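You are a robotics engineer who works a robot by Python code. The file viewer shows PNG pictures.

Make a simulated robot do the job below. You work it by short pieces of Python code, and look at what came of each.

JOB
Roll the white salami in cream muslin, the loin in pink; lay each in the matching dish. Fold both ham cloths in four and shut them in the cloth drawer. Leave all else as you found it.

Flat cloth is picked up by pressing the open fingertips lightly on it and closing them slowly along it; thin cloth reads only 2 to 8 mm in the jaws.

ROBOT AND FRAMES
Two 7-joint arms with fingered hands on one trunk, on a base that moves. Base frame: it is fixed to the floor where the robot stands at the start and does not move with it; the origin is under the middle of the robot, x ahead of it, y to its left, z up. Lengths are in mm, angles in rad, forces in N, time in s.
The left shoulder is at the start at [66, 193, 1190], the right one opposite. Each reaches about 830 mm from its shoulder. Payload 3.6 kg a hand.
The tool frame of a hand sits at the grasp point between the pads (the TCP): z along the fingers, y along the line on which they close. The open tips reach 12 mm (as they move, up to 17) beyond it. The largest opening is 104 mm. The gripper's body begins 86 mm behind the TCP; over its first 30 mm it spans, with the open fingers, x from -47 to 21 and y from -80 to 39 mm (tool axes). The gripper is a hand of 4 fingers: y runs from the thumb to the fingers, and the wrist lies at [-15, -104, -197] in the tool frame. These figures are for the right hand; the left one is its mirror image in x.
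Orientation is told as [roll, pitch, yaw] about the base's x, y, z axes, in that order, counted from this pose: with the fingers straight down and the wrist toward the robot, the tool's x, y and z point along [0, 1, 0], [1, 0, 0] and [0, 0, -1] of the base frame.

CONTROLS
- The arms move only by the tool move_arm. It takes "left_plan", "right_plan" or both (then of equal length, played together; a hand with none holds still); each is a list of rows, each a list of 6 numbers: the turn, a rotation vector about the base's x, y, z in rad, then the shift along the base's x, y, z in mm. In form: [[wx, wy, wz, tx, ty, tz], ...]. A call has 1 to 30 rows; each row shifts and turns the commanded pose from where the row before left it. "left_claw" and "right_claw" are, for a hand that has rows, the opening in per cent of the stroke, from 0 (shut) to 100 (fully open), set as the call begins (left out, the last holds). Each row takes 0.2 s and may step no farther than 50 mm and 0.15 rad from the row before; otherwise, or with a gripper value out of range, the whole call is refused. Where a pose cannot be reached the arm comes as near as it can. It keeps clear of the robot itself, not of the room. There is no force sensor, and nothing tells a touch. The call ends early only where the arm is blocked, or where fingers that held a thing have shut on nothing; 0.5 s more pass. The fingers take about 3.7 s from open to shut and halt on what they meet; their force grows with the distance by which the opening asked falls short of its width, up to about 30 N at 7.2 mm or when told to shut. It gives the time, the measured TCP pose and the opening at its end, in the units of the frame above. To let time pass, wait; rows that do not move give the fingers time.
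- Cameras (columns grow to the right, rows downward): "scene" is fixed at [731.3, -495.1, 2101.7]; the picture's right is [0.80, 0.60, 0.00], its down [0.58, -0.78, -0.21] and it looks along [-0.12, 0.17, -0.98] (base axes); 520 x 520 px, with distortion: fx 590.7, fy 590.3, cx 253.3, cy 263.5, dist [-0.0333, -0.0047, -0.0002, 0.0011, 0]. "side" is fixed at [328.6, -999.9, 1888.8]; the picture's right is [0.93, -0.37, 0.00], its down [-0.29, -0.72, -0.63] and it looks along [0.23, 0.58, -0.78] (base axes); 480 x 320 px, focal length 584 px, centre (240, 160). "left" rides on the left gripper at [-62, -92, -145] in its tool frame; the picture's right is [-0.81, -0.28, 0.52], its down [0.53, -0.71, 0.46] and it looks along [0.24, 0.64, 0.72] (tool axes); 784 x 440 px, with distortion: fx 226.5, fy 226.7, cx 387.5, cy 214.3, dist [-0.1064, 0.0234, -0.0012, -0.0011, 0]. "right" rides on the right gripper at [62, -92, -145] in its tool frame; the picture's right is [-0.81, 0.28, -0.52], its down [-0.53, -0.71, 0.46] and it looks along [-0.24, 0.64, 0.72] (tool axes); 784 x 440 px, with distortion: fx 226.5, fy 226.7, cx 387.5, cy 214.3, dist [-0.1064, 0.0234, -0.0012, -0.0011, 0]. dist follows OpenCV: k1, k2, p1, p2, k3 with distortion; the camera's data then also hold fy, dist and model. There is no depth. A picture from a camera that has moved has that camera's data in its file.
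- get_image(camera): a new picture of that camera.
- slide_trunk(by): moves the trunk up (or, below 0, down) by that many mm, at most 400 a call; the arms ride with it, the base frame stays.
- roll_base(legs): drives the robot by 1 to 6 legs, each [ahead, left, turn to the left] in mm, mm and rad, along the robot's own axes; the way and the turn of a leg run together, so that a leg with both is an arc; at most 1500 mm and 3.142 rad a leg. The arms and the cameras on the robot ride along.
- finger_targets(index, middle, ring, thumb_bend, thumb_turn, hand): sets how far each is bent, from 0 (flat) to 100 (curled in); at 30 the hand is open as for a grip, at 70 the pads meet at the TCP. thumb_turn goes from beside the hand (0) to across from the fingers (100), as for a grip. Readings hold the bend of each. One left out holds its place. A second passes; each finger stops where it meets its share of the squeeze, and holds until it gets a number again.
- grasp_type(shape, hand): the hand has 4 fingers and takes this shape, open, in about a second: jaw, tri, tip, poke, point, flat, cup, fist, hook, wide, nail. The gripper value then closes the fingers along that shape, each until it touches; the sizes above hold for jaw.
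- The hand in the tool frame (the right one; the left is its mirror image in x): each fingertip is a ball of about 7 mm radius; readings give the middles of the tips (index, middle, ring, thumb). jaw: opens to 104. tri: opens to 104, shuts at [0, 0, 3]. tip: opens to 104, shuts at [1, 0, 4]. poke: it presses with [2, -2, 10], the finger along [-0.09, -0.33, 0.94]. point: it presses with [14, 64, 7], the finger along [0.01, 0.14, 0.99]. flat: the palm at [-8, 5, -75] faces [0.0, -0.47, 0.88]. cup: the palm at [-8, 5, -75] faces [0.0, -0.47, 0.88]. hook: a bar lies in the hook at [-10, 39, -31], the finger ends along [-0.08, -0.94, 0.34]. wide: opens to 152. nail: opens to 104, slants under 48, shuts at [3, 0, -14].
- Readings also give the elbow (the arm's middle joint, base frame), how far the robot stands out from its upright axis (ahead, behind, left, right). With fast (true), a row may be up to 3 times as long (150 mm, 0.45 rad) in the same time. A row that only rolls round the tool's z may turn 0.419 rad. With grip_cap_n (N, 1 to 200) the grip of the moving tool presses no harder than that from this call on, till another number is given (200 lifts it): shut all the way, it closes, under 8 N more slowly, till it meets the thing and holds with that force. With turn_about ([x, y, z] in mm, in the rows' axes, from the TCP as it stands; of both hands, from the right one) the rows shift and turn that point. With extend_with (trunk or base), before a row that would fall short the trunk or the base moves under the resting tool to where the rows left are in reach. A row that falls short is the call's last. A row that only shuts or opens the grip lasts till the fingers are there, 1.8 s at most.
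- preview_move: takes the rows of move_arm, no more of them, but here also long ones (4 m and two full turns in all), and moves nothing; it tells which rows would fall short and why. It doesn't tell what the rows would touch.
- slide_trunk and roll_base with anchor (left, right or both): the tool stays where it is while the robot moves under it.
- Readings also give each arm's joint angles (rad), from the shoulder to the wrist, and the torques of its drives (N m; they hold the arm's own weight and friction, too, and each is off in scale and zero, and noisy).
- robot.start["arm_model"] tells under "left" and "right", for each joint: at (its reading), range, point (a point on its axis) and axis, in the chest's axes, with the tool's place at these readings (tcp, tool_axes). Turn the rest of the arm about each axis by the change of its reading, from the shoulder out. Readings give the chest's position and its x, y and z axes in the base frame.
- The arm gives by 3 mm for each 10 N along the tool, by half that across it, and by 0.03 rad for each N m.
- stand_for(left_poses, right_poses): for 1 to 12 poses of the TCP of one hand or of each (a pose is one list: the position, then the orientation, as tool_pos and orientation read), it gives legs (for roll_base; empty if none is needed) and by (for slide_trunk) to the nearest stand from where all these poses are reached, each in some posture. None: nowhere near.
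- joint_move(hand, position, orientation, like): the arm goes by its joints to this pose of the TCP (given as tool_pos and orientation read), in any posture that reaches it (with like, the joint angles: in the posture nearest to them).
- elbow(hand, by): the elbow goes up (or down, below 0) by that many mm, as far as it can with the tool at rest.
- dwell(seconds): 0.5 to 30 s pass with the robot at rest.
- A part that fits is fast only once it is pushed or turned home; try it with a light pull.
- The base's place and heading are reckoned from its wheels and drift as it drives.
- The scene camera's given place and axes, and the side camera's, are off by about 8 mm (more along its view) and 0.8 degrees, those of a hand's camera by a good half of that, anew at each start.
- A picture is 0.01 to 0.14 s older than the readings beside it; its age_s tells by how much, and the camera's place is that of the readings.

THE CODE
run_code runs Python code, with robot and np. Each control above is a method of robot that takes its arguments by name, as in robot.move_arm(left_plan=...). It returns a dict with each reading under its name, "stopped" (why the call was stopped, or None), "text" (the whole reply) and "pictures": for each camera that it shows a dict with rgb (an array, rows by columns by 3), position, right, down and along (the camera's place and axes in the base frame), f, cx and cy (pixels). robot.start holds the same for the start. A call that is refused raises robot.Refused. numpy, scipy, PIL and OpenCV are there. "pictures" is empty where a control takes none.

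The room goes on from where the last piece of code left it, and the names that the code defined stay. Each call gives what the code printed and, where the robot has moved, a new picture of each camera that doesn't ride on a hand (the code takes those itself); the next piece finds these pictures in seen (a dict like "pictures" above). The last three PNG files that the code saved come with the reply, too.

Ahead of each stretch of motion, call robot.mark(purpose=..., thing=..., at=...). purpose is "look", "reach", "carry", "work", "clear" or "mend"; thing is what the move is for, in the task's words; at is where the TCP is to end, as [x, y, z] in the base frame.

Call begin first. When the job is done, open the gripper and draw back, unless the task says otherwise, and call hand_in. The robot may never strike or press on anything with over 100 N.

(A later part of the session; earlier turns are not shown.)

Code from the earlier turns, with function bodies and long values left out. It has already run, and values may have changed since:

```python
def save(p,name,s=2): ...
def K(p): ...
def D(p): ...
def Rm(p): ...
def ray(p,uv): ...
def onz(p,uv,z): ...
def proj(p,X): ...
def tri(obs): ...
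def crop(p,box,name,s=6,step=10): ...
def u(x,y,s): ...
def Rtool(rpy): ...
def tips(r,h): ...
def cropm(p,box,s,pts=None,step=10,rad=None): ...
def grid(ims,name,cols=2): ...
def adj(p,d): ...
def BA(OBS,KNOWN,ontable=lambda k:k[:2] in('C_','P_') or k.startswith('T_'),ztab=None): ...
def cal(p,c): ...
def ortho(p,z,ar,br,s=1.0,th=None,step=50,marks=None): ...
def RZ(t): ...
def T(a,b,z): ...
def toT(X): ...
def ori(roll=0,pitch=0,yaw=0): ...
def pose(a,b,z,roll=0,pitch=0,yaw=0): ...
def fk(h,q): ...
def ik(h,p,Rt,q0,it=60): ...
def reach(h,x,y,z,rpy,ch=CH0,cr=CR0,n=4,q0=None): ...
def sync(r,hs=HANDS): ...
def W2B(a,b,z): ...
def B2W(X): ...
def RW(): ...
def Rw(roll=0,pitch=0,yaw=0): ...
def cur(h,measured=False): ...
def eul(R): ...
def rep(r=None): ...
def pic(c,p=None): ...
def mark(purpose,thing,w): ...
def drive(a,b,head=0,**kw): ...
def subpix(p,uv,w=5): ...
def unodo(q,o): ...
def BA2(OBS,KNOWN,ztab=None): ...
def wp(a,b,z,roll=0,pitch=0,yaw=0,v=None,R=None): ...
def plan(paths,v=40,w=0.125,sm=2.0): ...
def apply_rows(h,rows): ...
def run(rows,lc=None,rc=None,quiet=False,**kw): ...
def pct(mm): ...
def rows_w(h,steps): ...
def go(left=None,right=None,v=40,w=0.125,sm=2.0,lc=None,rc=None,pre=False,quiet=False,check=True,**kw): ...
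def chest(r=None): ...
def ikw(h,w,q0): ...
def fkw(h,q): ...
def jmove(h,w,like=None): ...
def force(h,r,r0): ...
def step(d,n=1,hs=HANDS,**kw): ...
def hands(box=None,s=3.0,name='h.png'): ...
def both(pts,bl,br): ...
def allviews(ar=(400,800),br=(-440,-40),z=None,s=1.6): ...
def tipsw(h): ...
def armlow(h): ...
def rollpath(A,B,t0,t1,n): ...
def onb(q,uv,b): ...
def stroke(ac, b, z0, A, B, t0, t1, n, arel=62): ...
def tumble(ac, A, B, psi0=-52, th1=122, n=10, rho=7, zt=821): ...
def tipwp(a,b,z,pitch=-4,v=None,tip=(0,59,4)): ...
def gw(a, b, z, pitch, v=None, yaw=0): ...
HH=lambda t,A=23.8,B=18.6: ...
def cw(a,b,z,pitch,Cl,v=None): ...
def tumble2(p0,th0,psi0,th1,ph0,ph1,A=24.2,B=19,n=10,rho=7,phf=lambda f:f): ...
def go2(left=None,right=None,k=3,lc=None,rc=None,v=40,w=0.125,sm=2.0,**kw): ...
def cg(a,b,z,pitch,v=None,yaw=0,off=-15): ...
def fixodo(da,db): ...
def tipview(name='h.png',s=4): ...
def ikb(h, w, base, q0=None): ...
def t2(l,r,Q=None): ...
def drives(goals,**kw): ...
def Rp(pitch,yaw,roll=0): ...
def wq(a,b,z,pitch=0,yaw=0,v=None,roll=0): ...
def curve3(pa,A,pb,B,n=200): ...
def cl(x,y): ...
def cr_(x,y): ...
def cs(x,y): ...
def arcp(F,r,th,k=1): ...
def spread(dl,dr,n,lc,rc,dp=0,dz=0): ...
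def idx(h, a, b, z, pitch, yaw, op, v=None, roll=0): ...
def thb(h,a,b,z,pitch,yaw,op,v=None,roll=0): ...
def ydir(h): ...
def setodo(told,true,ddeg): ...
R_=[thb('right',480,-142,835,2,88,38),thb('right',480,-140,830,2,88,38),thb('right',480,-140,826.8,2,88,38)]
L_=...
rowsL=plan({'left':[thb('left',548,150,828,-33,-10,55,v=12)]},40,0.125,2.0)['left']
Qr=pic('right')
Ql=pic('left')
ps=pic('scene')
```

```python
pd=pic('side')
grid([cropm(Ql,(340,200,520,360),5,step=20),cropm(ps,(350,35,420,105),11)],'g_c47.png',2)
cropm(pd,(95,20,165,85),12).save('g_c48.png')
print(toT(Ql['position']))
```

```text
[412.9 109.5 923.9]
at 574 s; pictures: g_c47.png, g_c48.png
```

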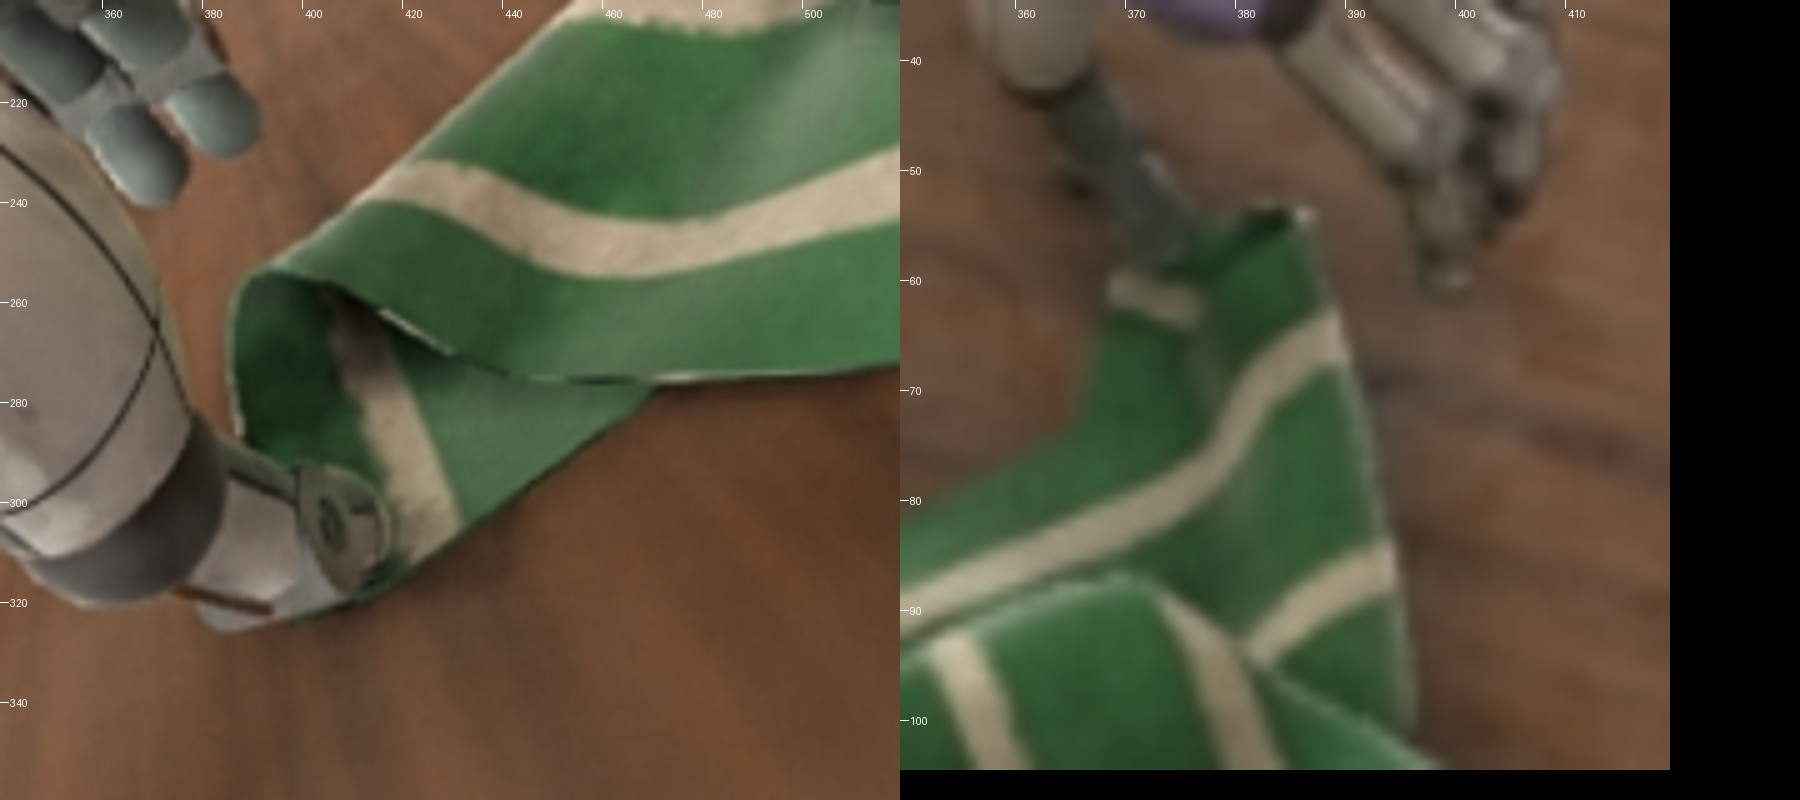

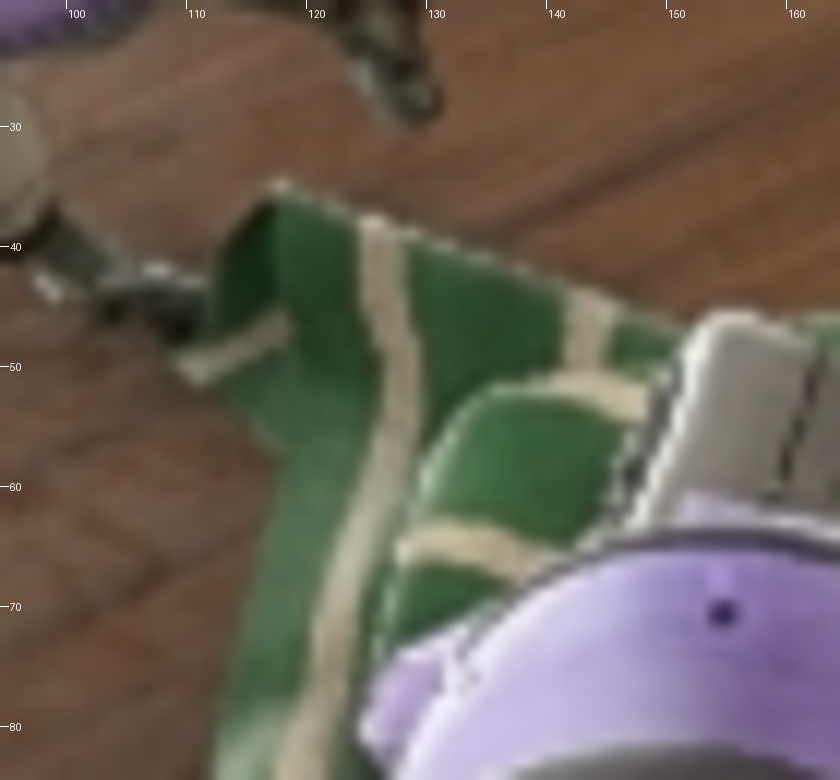

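```python
X,res=tri([(ps,(386,54)),(pd,(118,35)),(Ql,(392,252))]);print('arch',toT(X).round(),res)
L_=[thb('left',548,150,840,-31,-10,55,v=8),thb('left',535,152,850,-12,-6,14,v=8),thb('left',540,153,838,-10,-5,14,v=6),thb('left',544,153,828,-10,-5,14,v=4)]
R_=[wp(481,-113,838,0,1,88),wp(476,-122,856,0,-1,84),wp(474,-128,864,0,-2,80),wp(474,-128,864,0,-2,80)]
mark('reach','green ham cloth corner',L_[-1][0])
r=go2(left=L_,right=R_,k=2,lc=14)
Qr=pic('right');Ql=pic('left');ps=pic('scene')
print(tipsw('right'),tipsw('left'))
grid([cropm(Ql,(340,190,500,340),5,step=20),cropm(Qr,(300,190,440,330),5.5,step=20)],'g_o49.png',2)
```

```text
arch [578. 140. 854.] [1.6, 1.2, 1.8]
12 rows: every row is in reach
left [557.3 152.1 834.9] [ -0.1 -10.1  -5.1] err [-0.2  0.3  1.5] [-0.1 -0.1 -0.1] open 15.9 bend [65.0, 65.0, 65.0, 64.0, 100.0] elbow [ 134.  154. 1015.]
right [ 473.3 -129.   863.4] [ 0.1 -2.2 80.1] err [-0.7 -1.  -0.6] [0.2 0.1 0.1] open 0.0 bend [69.0, 71.0, 72.0, 70.0, 100.0] elbow [ 285. -462. 1090.]
t 577.2 base [ -71.7 -252.2] -0.3 chest [ -27.8 -252.8 1202.3] tilt 24.2
[[ 467.2 -124.   858.4]
 [ 486.  -128.8  860.1]
 [ 501.1 -133.7  863.1]
 [ 473.1 -135.4  860.9]] [[570.7 145.5 833.5]
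 [572.5 161.7 834.1]
 [575.1 178.1 838. ]
 [543.2 152.7 830.1]]
at 578 s; pictures: scene, side, g_o49.png
```

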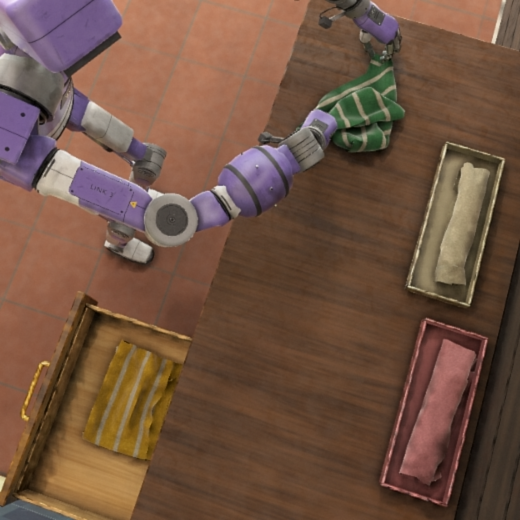

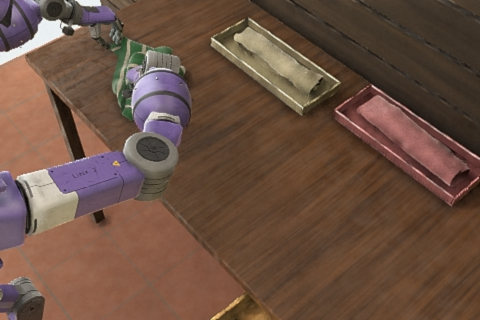

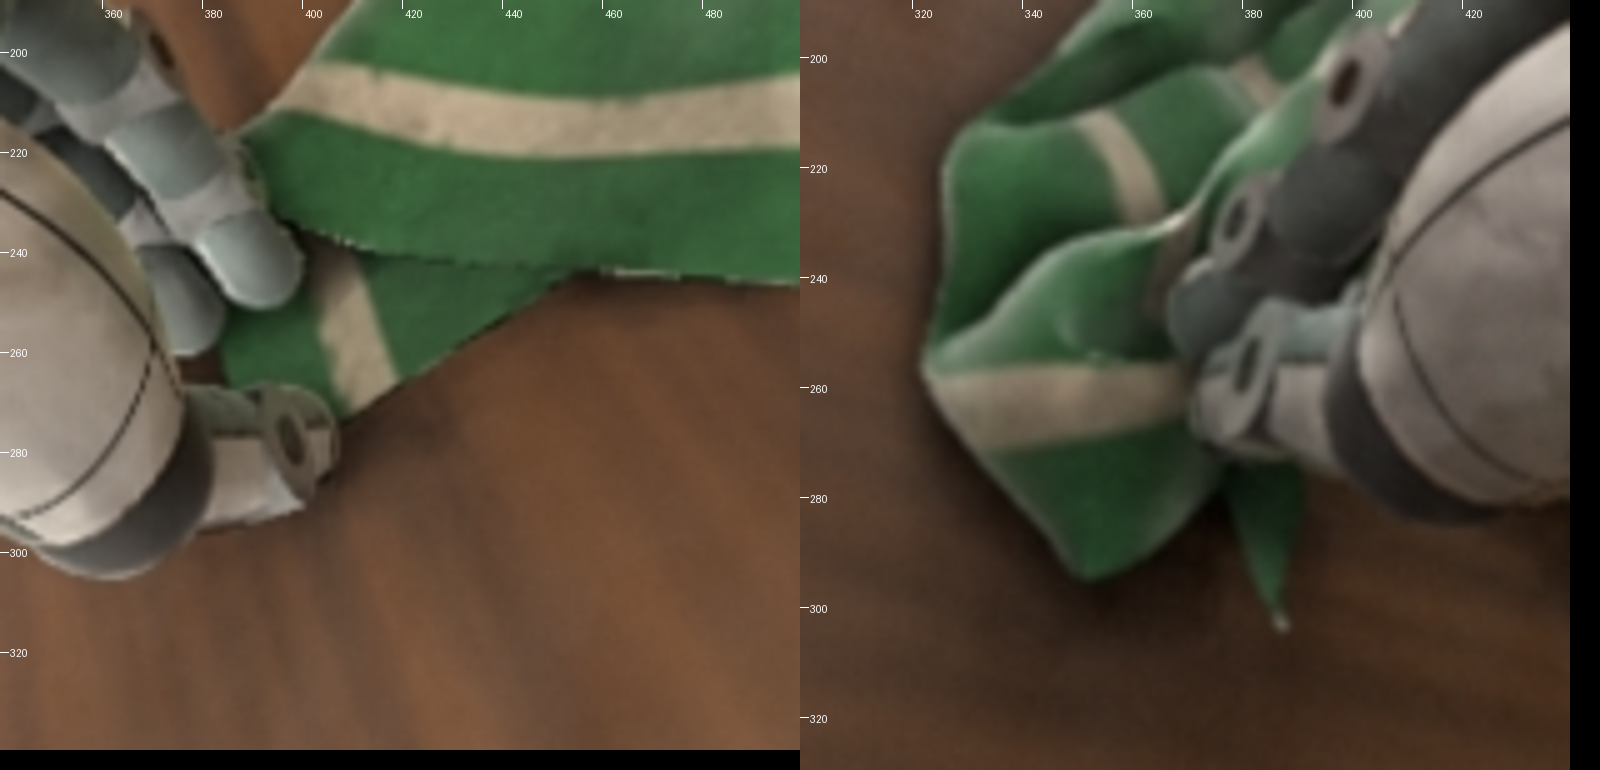

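```python
im=ortho(Ql,822,(510,640),(70,200),6,step=10,marks=[t[:2] for t in tipsw('left')])
pd=pic('side')
grid([im,cropm(ps,(350,35,420,105),11)],'g_o50.png',2)
```

```text
at 578 s; pictures: g_o50.png
```

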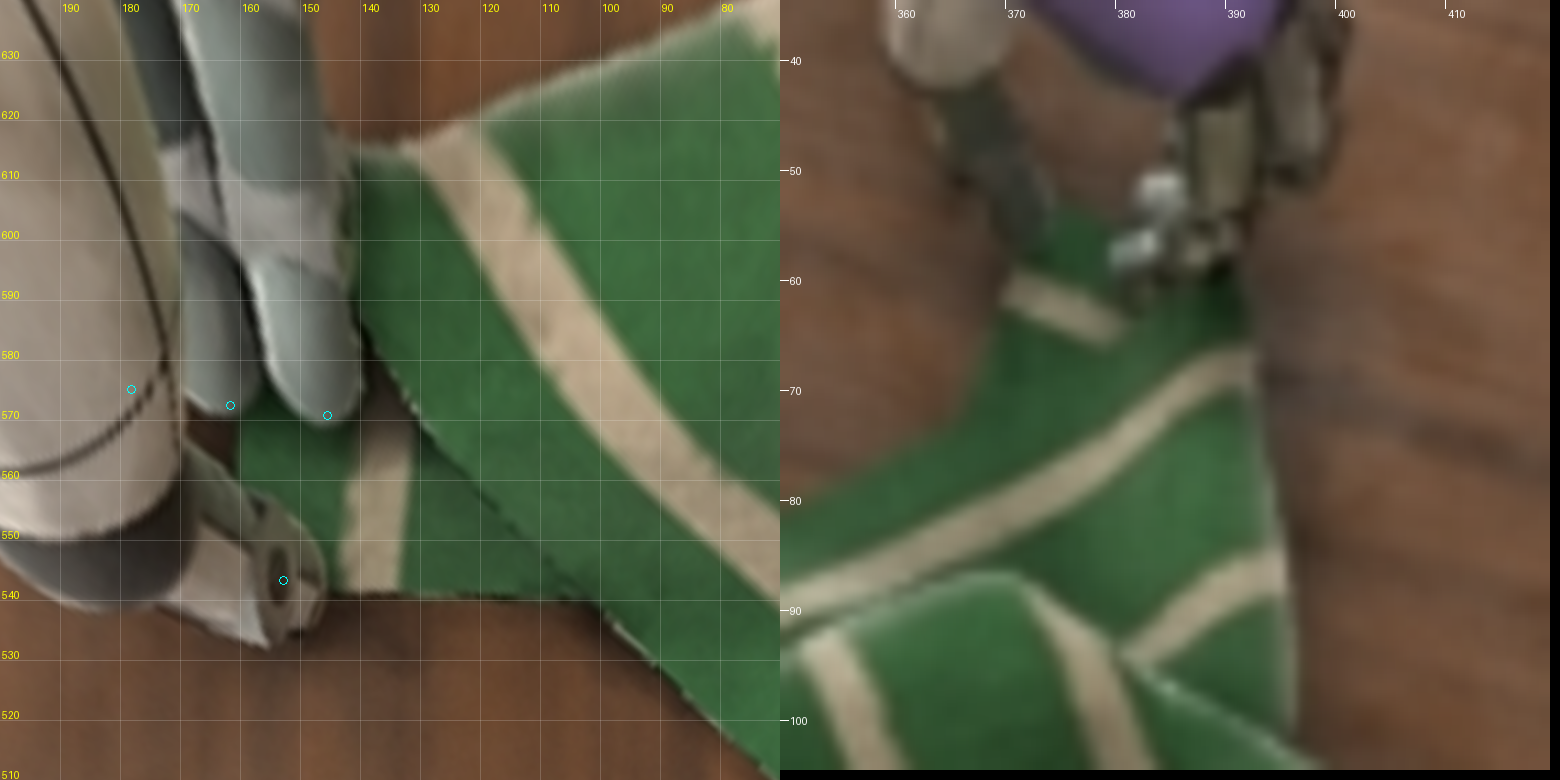

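```python
mark('work','green ham cloth corner',(570,150,833))
rowsL=plan({'left':[thb('left',544.5,152.5,828,-5,-5,40,v=3)]},40,0.125,1.0)['left']
print(len(rowsL))
r=run({'left':rowsL},lc=40)
Ql=pic('left');ps=pic('scene')
print(tipsw('left'))
im=ortho(Ql,822,(510,640),(70,200),6,step=10,marks=[t[:2] for t in tipsw('left')])
grid([im,cropm(ps,(350,35,420,105),11)],'g_o51.png',2)
```

```text
6
left [571.8 150.3 835.4] [-0.1 -4.9 -5. ] err [-0.1  0.2  2. ] [-0.1  0.1  0. ] open 48.6 bend [54.0, 54.0, 54.0, 47.0, 100.0] elbow [ 166.  139. 1026.]
right [ 473.  -129.1  863.4] [ 0.1 -2.2 80.1] err [-1.  -1.1 -0.6] [0.2 0.1 0.1] open 0.0 bend [69.0, 71.0, 72.0, 70.0, 100.0] elbow [ 285. -462. 1090.]
t 579.6 base [ -71.7 -252.2] -0.3 chest [ -28.2 -253.  1202.3] tilt 24.2
[[599.8 141.8 833.4]
 [601.2 158.5 835. ]
 [602.  175.3 837.5]
 [536.2 153.7 828.9]]
at 580 s; pictures: scene, side, g_o51.png
```

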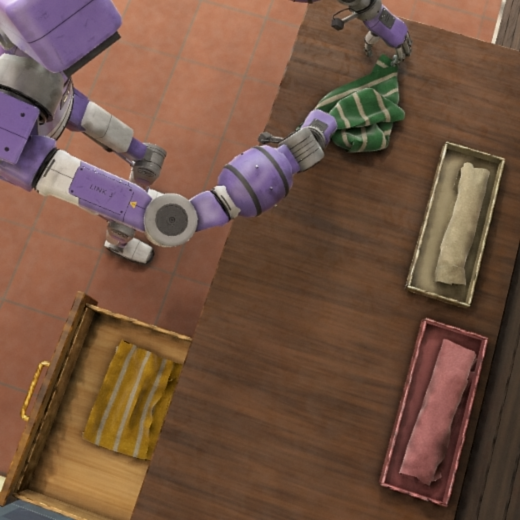

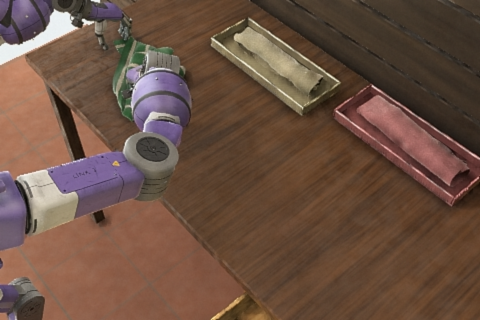

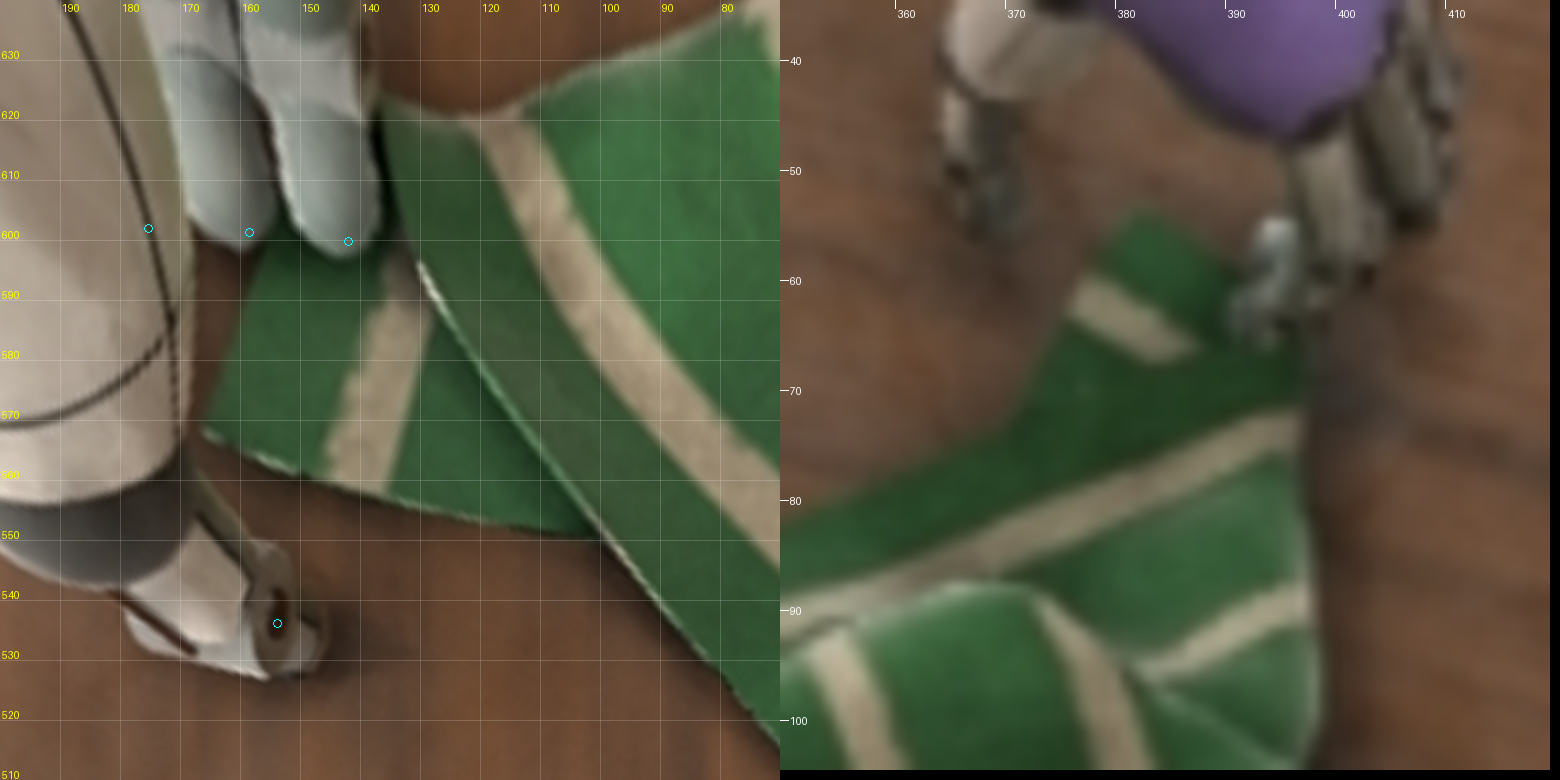

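```python
L_=[wp(571,150,843,0,-2,-5,v=5),thb('left',570,152,845,2,-10,14,v=4),thb('left',570,152,838,-6,-12,14,v=4)]
mark('mend','green ham cloth corner',L_[-1][0])
r=go2(left=L_,k=2,lc=14)
Ql=pic('left');ps=pic('scene')
print(tipsw('left'))
im=ortho(Ql,822,(530,660),(70,200),6,step=10,marks=[t[:2] for t in tipsw('left')])
grid([im,cropm(ps,(350,35,420,105),11)],'g_o52.png',2)
```

```text
9 rows: every row is in reach
left [583.7 149.9 840.8] [  0.1  -6.  -11.9] err [ 0.1  0.8 -1.7] [ 0.1 -0.   0.1] open 14.9 bend [65.0, 64.0, 65.0, 64.0, 100.0] elbow [ 181.  131. 1034.]
right [ 473.7 -128.9  863. ] [ 0.1 -2.2 80.1] err [-0.3 -0.9 -1. ] [0.2 0.1 0.1] open 0.0 bend [69.0, 71.0, 72.0, 70.0, 100.0] elbow [ 285. -462. 1090.]
t 582.5 base [ -71.6 -252.2] -0.3 chest [ -27.3 -252.7 1202.2] tilt 24.3
[[596.4 141.  838.2]
 [600.9 158.3 837.9]
 [602.3 173.1 842.3]
 [568.3 152.9 835.7]]
at 582 s; pictures: scene, side, g_o52.png
```

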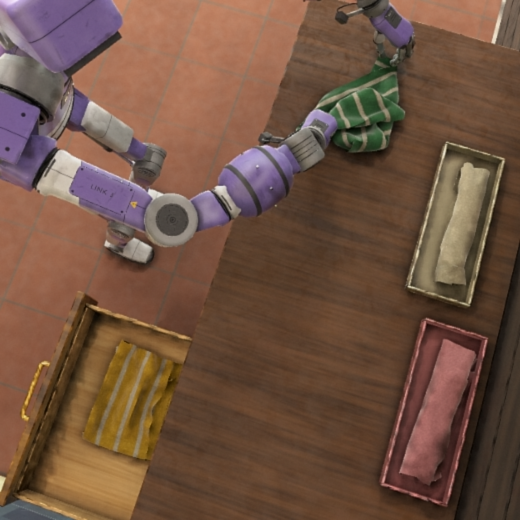

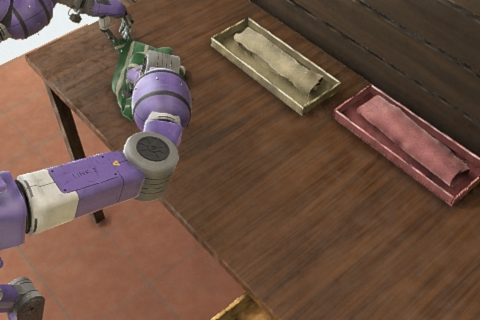

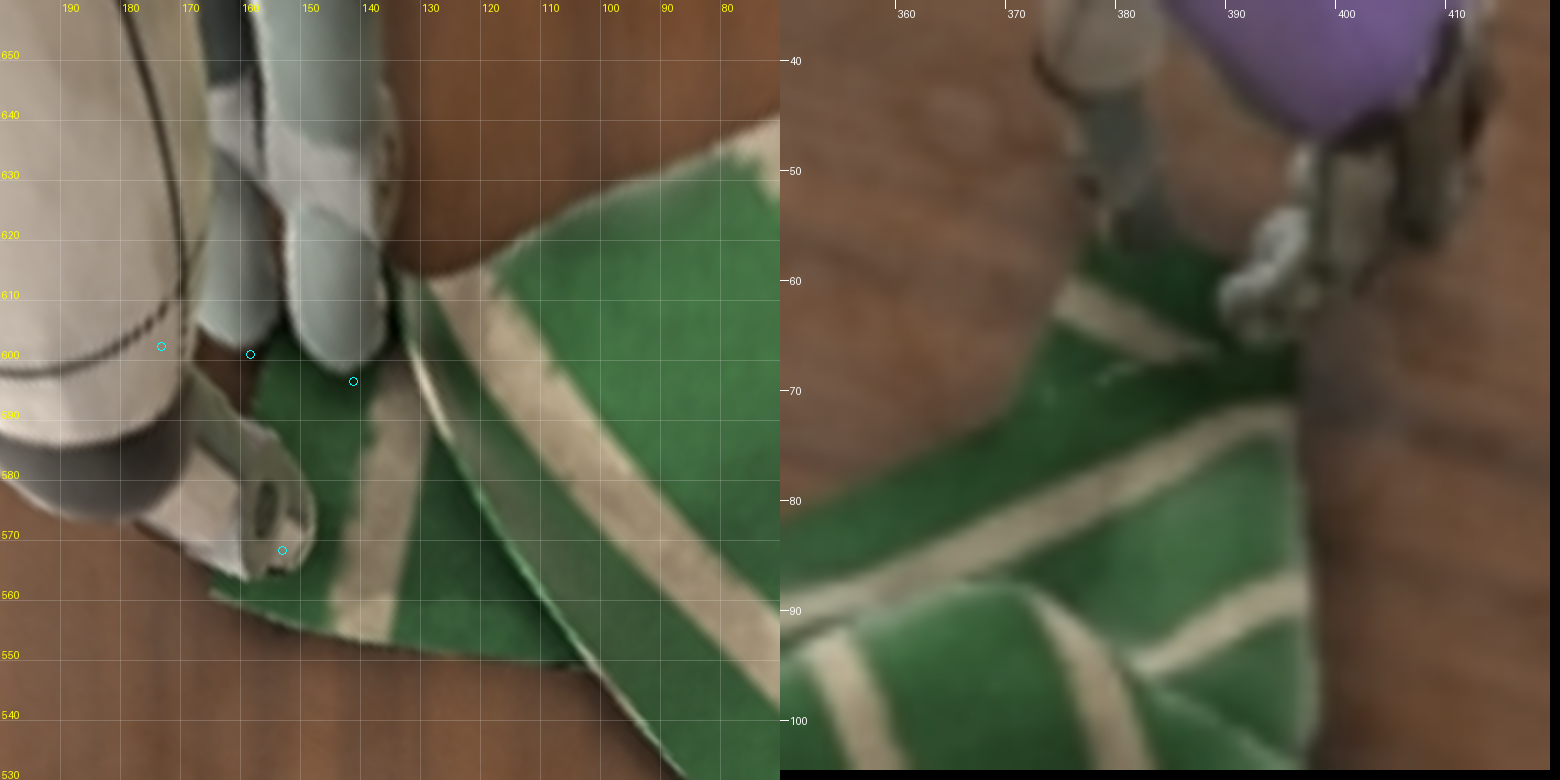

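```python
r=go(left=[thb('left',568,151,828,-10,-16,14,v=4)],quiet=True)
rowsL=plan({'left':[thb('left',568,151,828,-5,-21,38,v=3)]},40,0.125,1.0)['left']
r=run({'left':rowsL},lc=38)
Ql=pic('left');ps=pic('scene')
print(tipsw('left'))
im=ortho(Ql,822,(530,660),(70,200),6,step=10,marks=[t[:2] for t in tipsw('left')])
grid([im,cropm(ps,(350,35,420,105),11)],'g_o53.png',2)
```

```text
left [592.2 141.3 831.3] [  0.   -4.8 -21.2] err [-0.4 -0.2 -2. ] [ 0.1  0.2 -0.2] open 25.7 bend [69.0, 64.0, 62.0, 64.0, 100.0] elbow [ 210.  112. 1050.]
right [ 473.7 -128.9  863.1] [ 0.1 -2.2 80.1] err [-0.3 -0.9 -0.9] [0.2 0.1 0.1] open 0.0 bend [69.0, 71.0, 72.0, 70.0, 100.0] elbow [ 285. -462. 1090.]
t 585.4 base [ -71.6 -252.2] -0.3 chest [ -27.3 -252.7 1202.2] tilt 24.3
[[602.5 132.3 831.9]
 [612.3 145.4 830.3]
 [619.  160.3 831.9]
 [586.8 141.6 833. ]]
at 586 s; pictures: scene, side, g_o53.png
```

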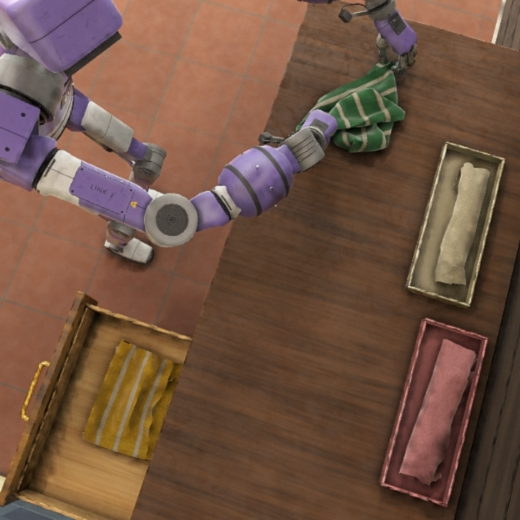

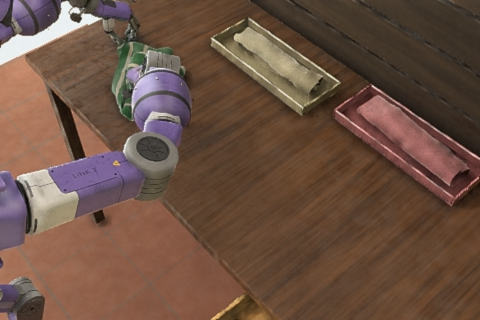

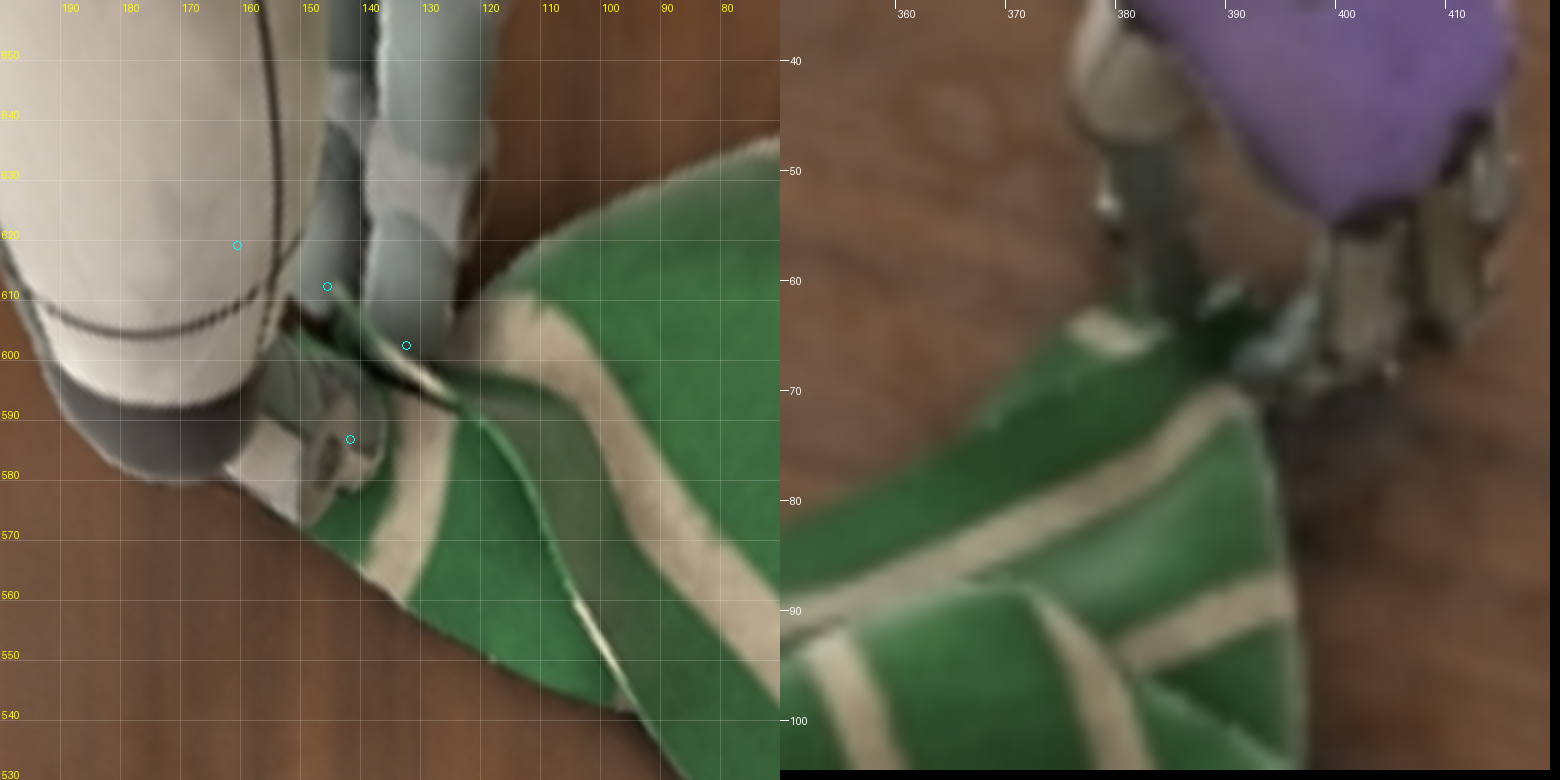

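```python
mark('reach','green ham cloth edge',(592,141,833))
r=run({'left':rows_w('left',[(0,0,0),(0,0,0),(0,0,0.7),(0,0,0.7),(0,0,0),(0,0,0),(0,0,0)])},lc=0)
print(tipsw('left'))
mark('carry','green ham cloth',(575,135,885))
r=go(left=[wp(592,141,845,0,-5,-21,v=5),wp(572,135,890,0,-7,-21,v=14)])
Ql=pic('left');ps=pic('scene');pd=pic('side')
grid([cropm(Ql,(330,190,500,350),5,step=20),cropm(pd,(85,5,165,85),10)],'g_o54.png',2)
```

```text
left [592.5 141.5 833.3] [  0.1  -4.9 -21.1] err [-0.2 -0.1 -1.4] [ 0.1  0.  -0.1] open 0.0 bend [64.0, 73.0, 71.0, 73.0, 100.0] elbow [ 211.  113. 1050.]
right [ 473.6 -129.   863.1] [ 0.1 -2.2 80.1] err [-0.4 -1.  -0.9] [0.2 0.1 0.1] open 0.0 bend [69.0, 71.0, 72.0, 70.0, 100.0] elbow [ 285. -462. 1090.]
t 588.0 base [ -71.6 -252.2] -0.3 chest [ -27.4 -252.7 1202.2] tilt 24.3
[[601.7 130.7 828.5]
 [595.3 152.4 833.3]
 [602.8 166.2 832.3]
 [594.3 141.  834.9]]
left [572.3 135.2 888.7] [ -0.2  -6.9 -20.9] err [ 0.3  0.2 -1.3] [-0.1  0.2  0.1] open 0.0 bend [63.0, 73.0, 71.0, 74.0, 100.0] elbow [ 175.  145. 1045.]
right [ 473.7 -128.9  862.9] [ 0.1 -2.2 80.1] err [-0.3 -0.9 -1.1] [0.2 0.1 0.1] open 0.0 bend [69.0, 71.0, 72.0, 70.0, 100.0] elbow [ 285. -462. 1090.]
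t 590.0 base [ -71.6 -252.2] -0.3 chest [ -27.3 -252.7 1202.2] tilt 24.3
at 590 s; pictures: scene, side, g_o54.png
```

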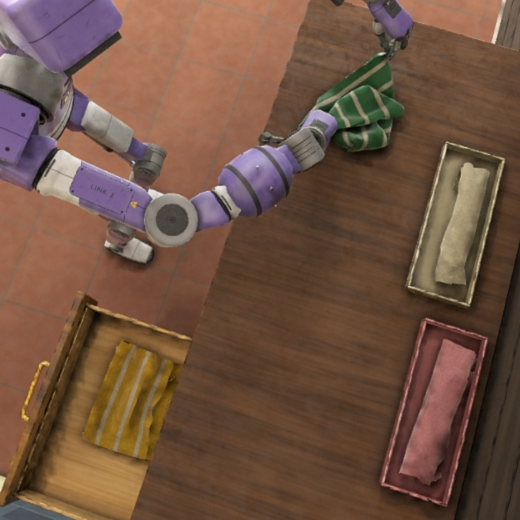

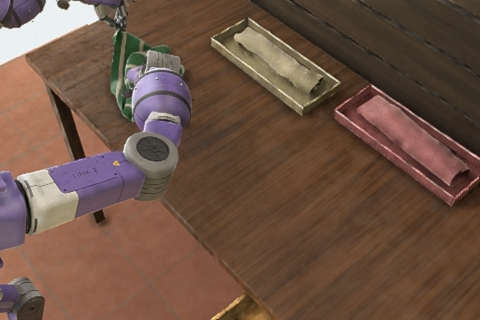

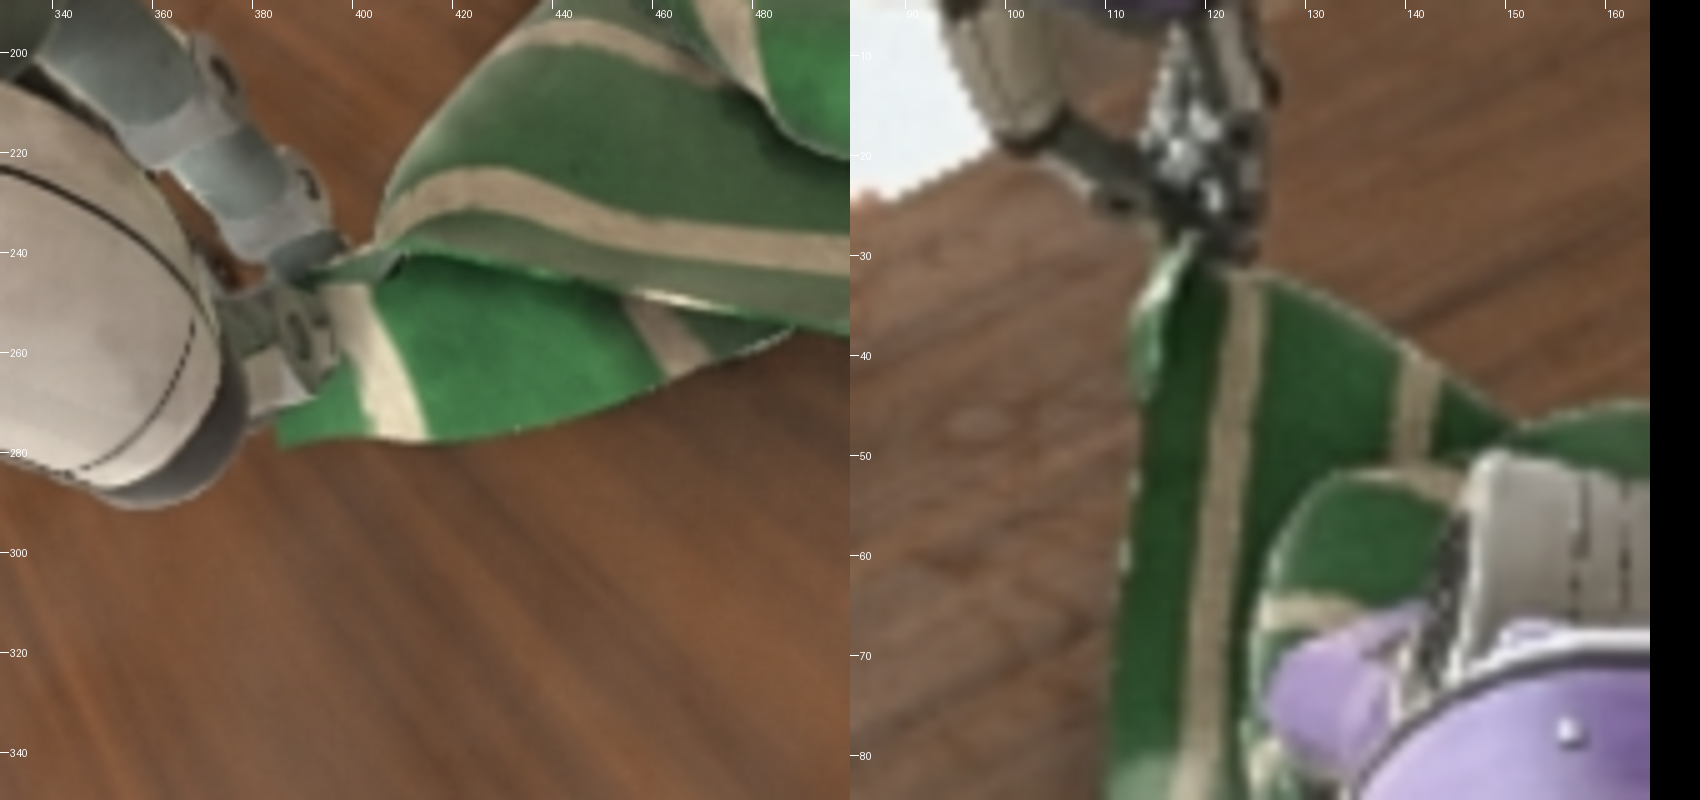

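```python
L_=[wp(550,90,1000,0,-14,-21,v=30),wp(520,10,1130,0,-26,-22,v=32),wp(500,-62,1235,0,-35,-22,v=30)]
R_=[wp(480,-200,1000,0,-12,62),wp(490,-330,1130,0,-25,38),wp(500,-437,1235,0,-35,18)]
mark('work','green ham cloth',(500,-250,1235))
r=go(left=L_,right=R_,sm=3)
Ql=pic('left');Qr=pic('right');ps=pic('scene');pd=pic('side')
grid([cropm(Ql,(200,100,784,440),1.5,step=50),cropm(Qr,(0,100,584,440),1.5,step=50)],'g_c55.png',2)
save(pd,'g_d55.png',3)
cropm(ps,(200,0,440,300),3.5,step=20).save('g_s55.png')
```

```text
left [ 500.3  -61.5 1233.6] [ -0.1 -35.2 -21.8] err [ 0.3  0.5 -1.4] [-0.2 -0.1  0.2] open 0.0 bend [63.0, 73.0, 71.0, 74.0, 100.0] elbow [ 201.  156. 1105.]
right [ 499.7 -438.1 1234.4] [  0.1 -35.1  18.1] err [-0.3 -1.1 -0.6] [ 0.1 -0.1  0.2] open 0.0 bend [68.0, 71.0, 72.0, 70.0, 100.0] elbow [ 151. -714. 1205.]
t 593.9 base [ -71.6 -252.2] -0.3 chest [ -27.2 -252.6 1201.7] tilt 24.3
at 595 s; pictures: scene, side, g_c55.png, g_d55.png, g_s55.png
```

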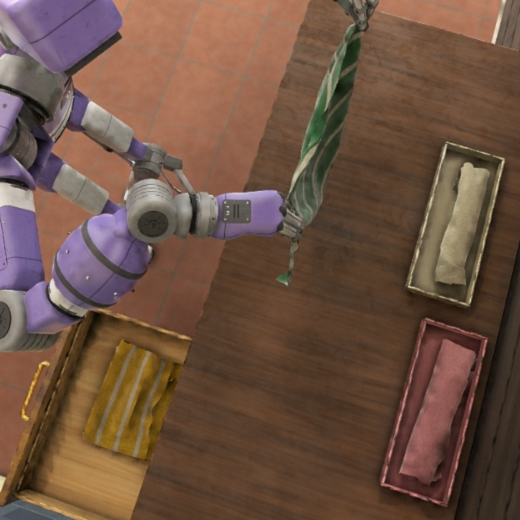

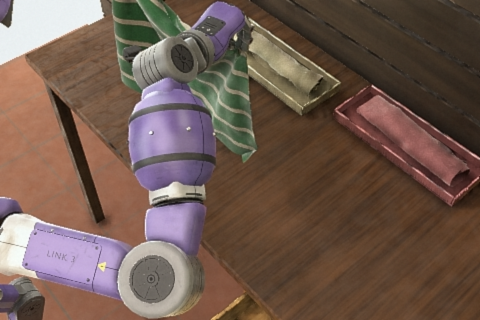

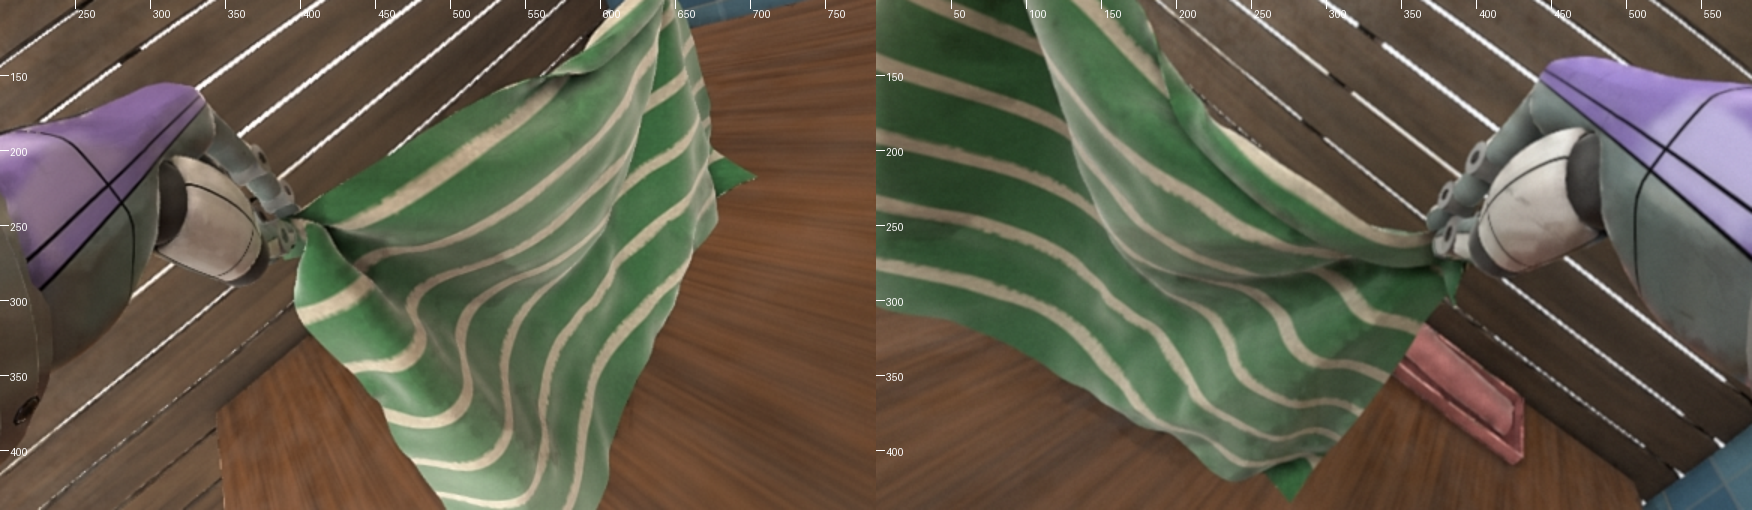

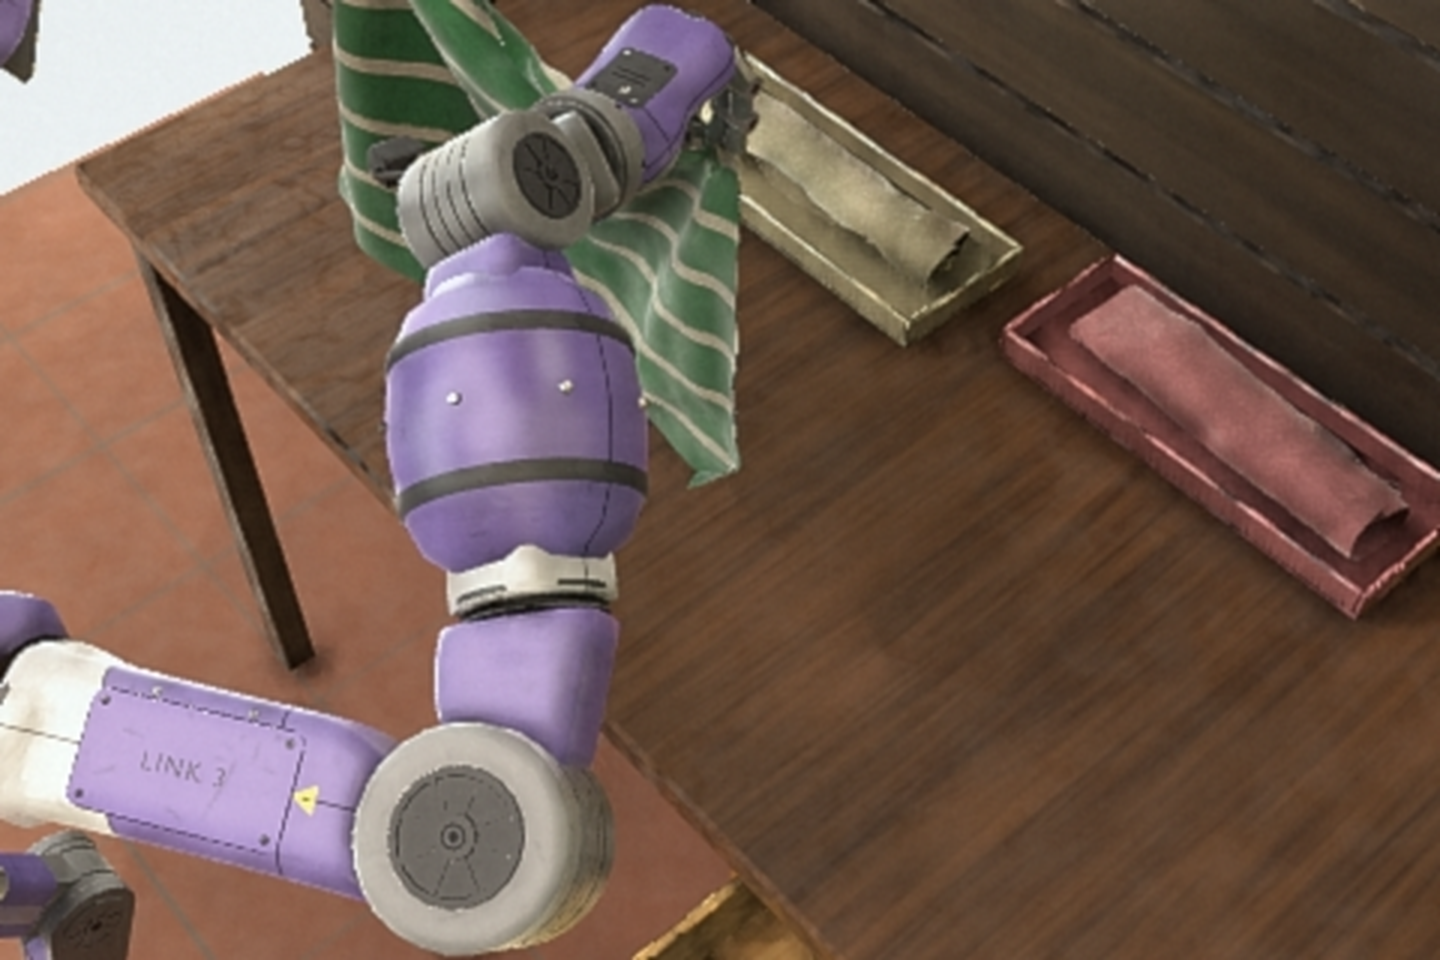

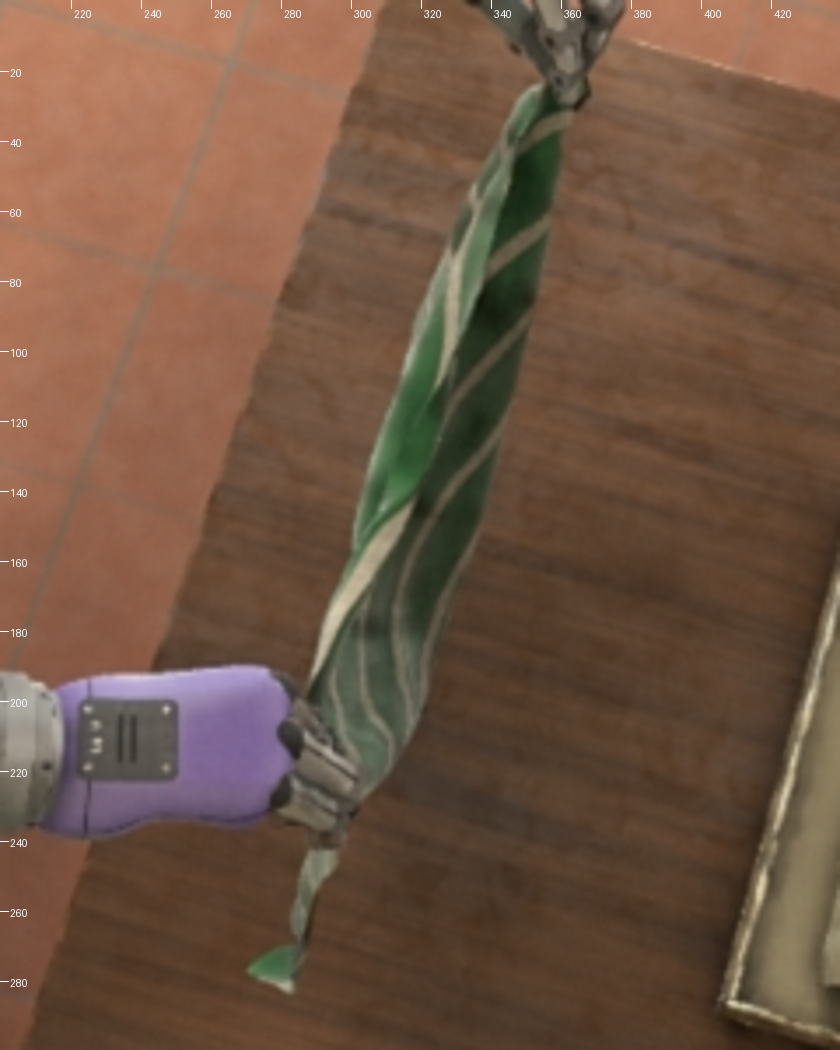

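```python
cropm(Qr,(0,0,784,440),2,step=50).save('g_c56.png')
cropm(Ql,(0,0,784,440),2,step=50).save('g_c57.png')
def onplane_a(p,uv,a):
    o,d=ray(p,uv);o=toT(o);d=toT(d);return o+d*(a-o[0])/d[0]
for uv in [(400,240),(450,205),(500,175),(550,150),(590,135)]: print(onplane_a(Ql,uv,495).round())
for uv in [(370,255),(300,230),(240,188),(195,145),(170,100)]: print(onplane_a(Qr,uv,495).round())
X,res=tri([(Ql,(703,217)),(Qr,(277,434))]);print('G1 tip',toT(X).round(),res)
X,res=tri([(pd,(230,162)),(ps,(270,277))]);print('G1 tip',toT(X).round(),res)
```

```text
[ 495.  -78. 1239.]
[ 495. -128. 1235.]
[ 495. -181. 1226.]
[ 495. -243. 1212.]
[ 495. -300. 1193.]
[ 495. -429. 1228.]
[ 495. -374. 1208.]
[ 495. -311. 1202.]
[ 495. -252. 1204.]
[ 495. -207. 1221.]
G1 tip [ 517. -474.  944.] [5.3, 5.3]
G1 tip [ 477. -471.  945.] [9.4, 9.4]
at 595 s; pictures: g_c56.png, g_c57.png
```

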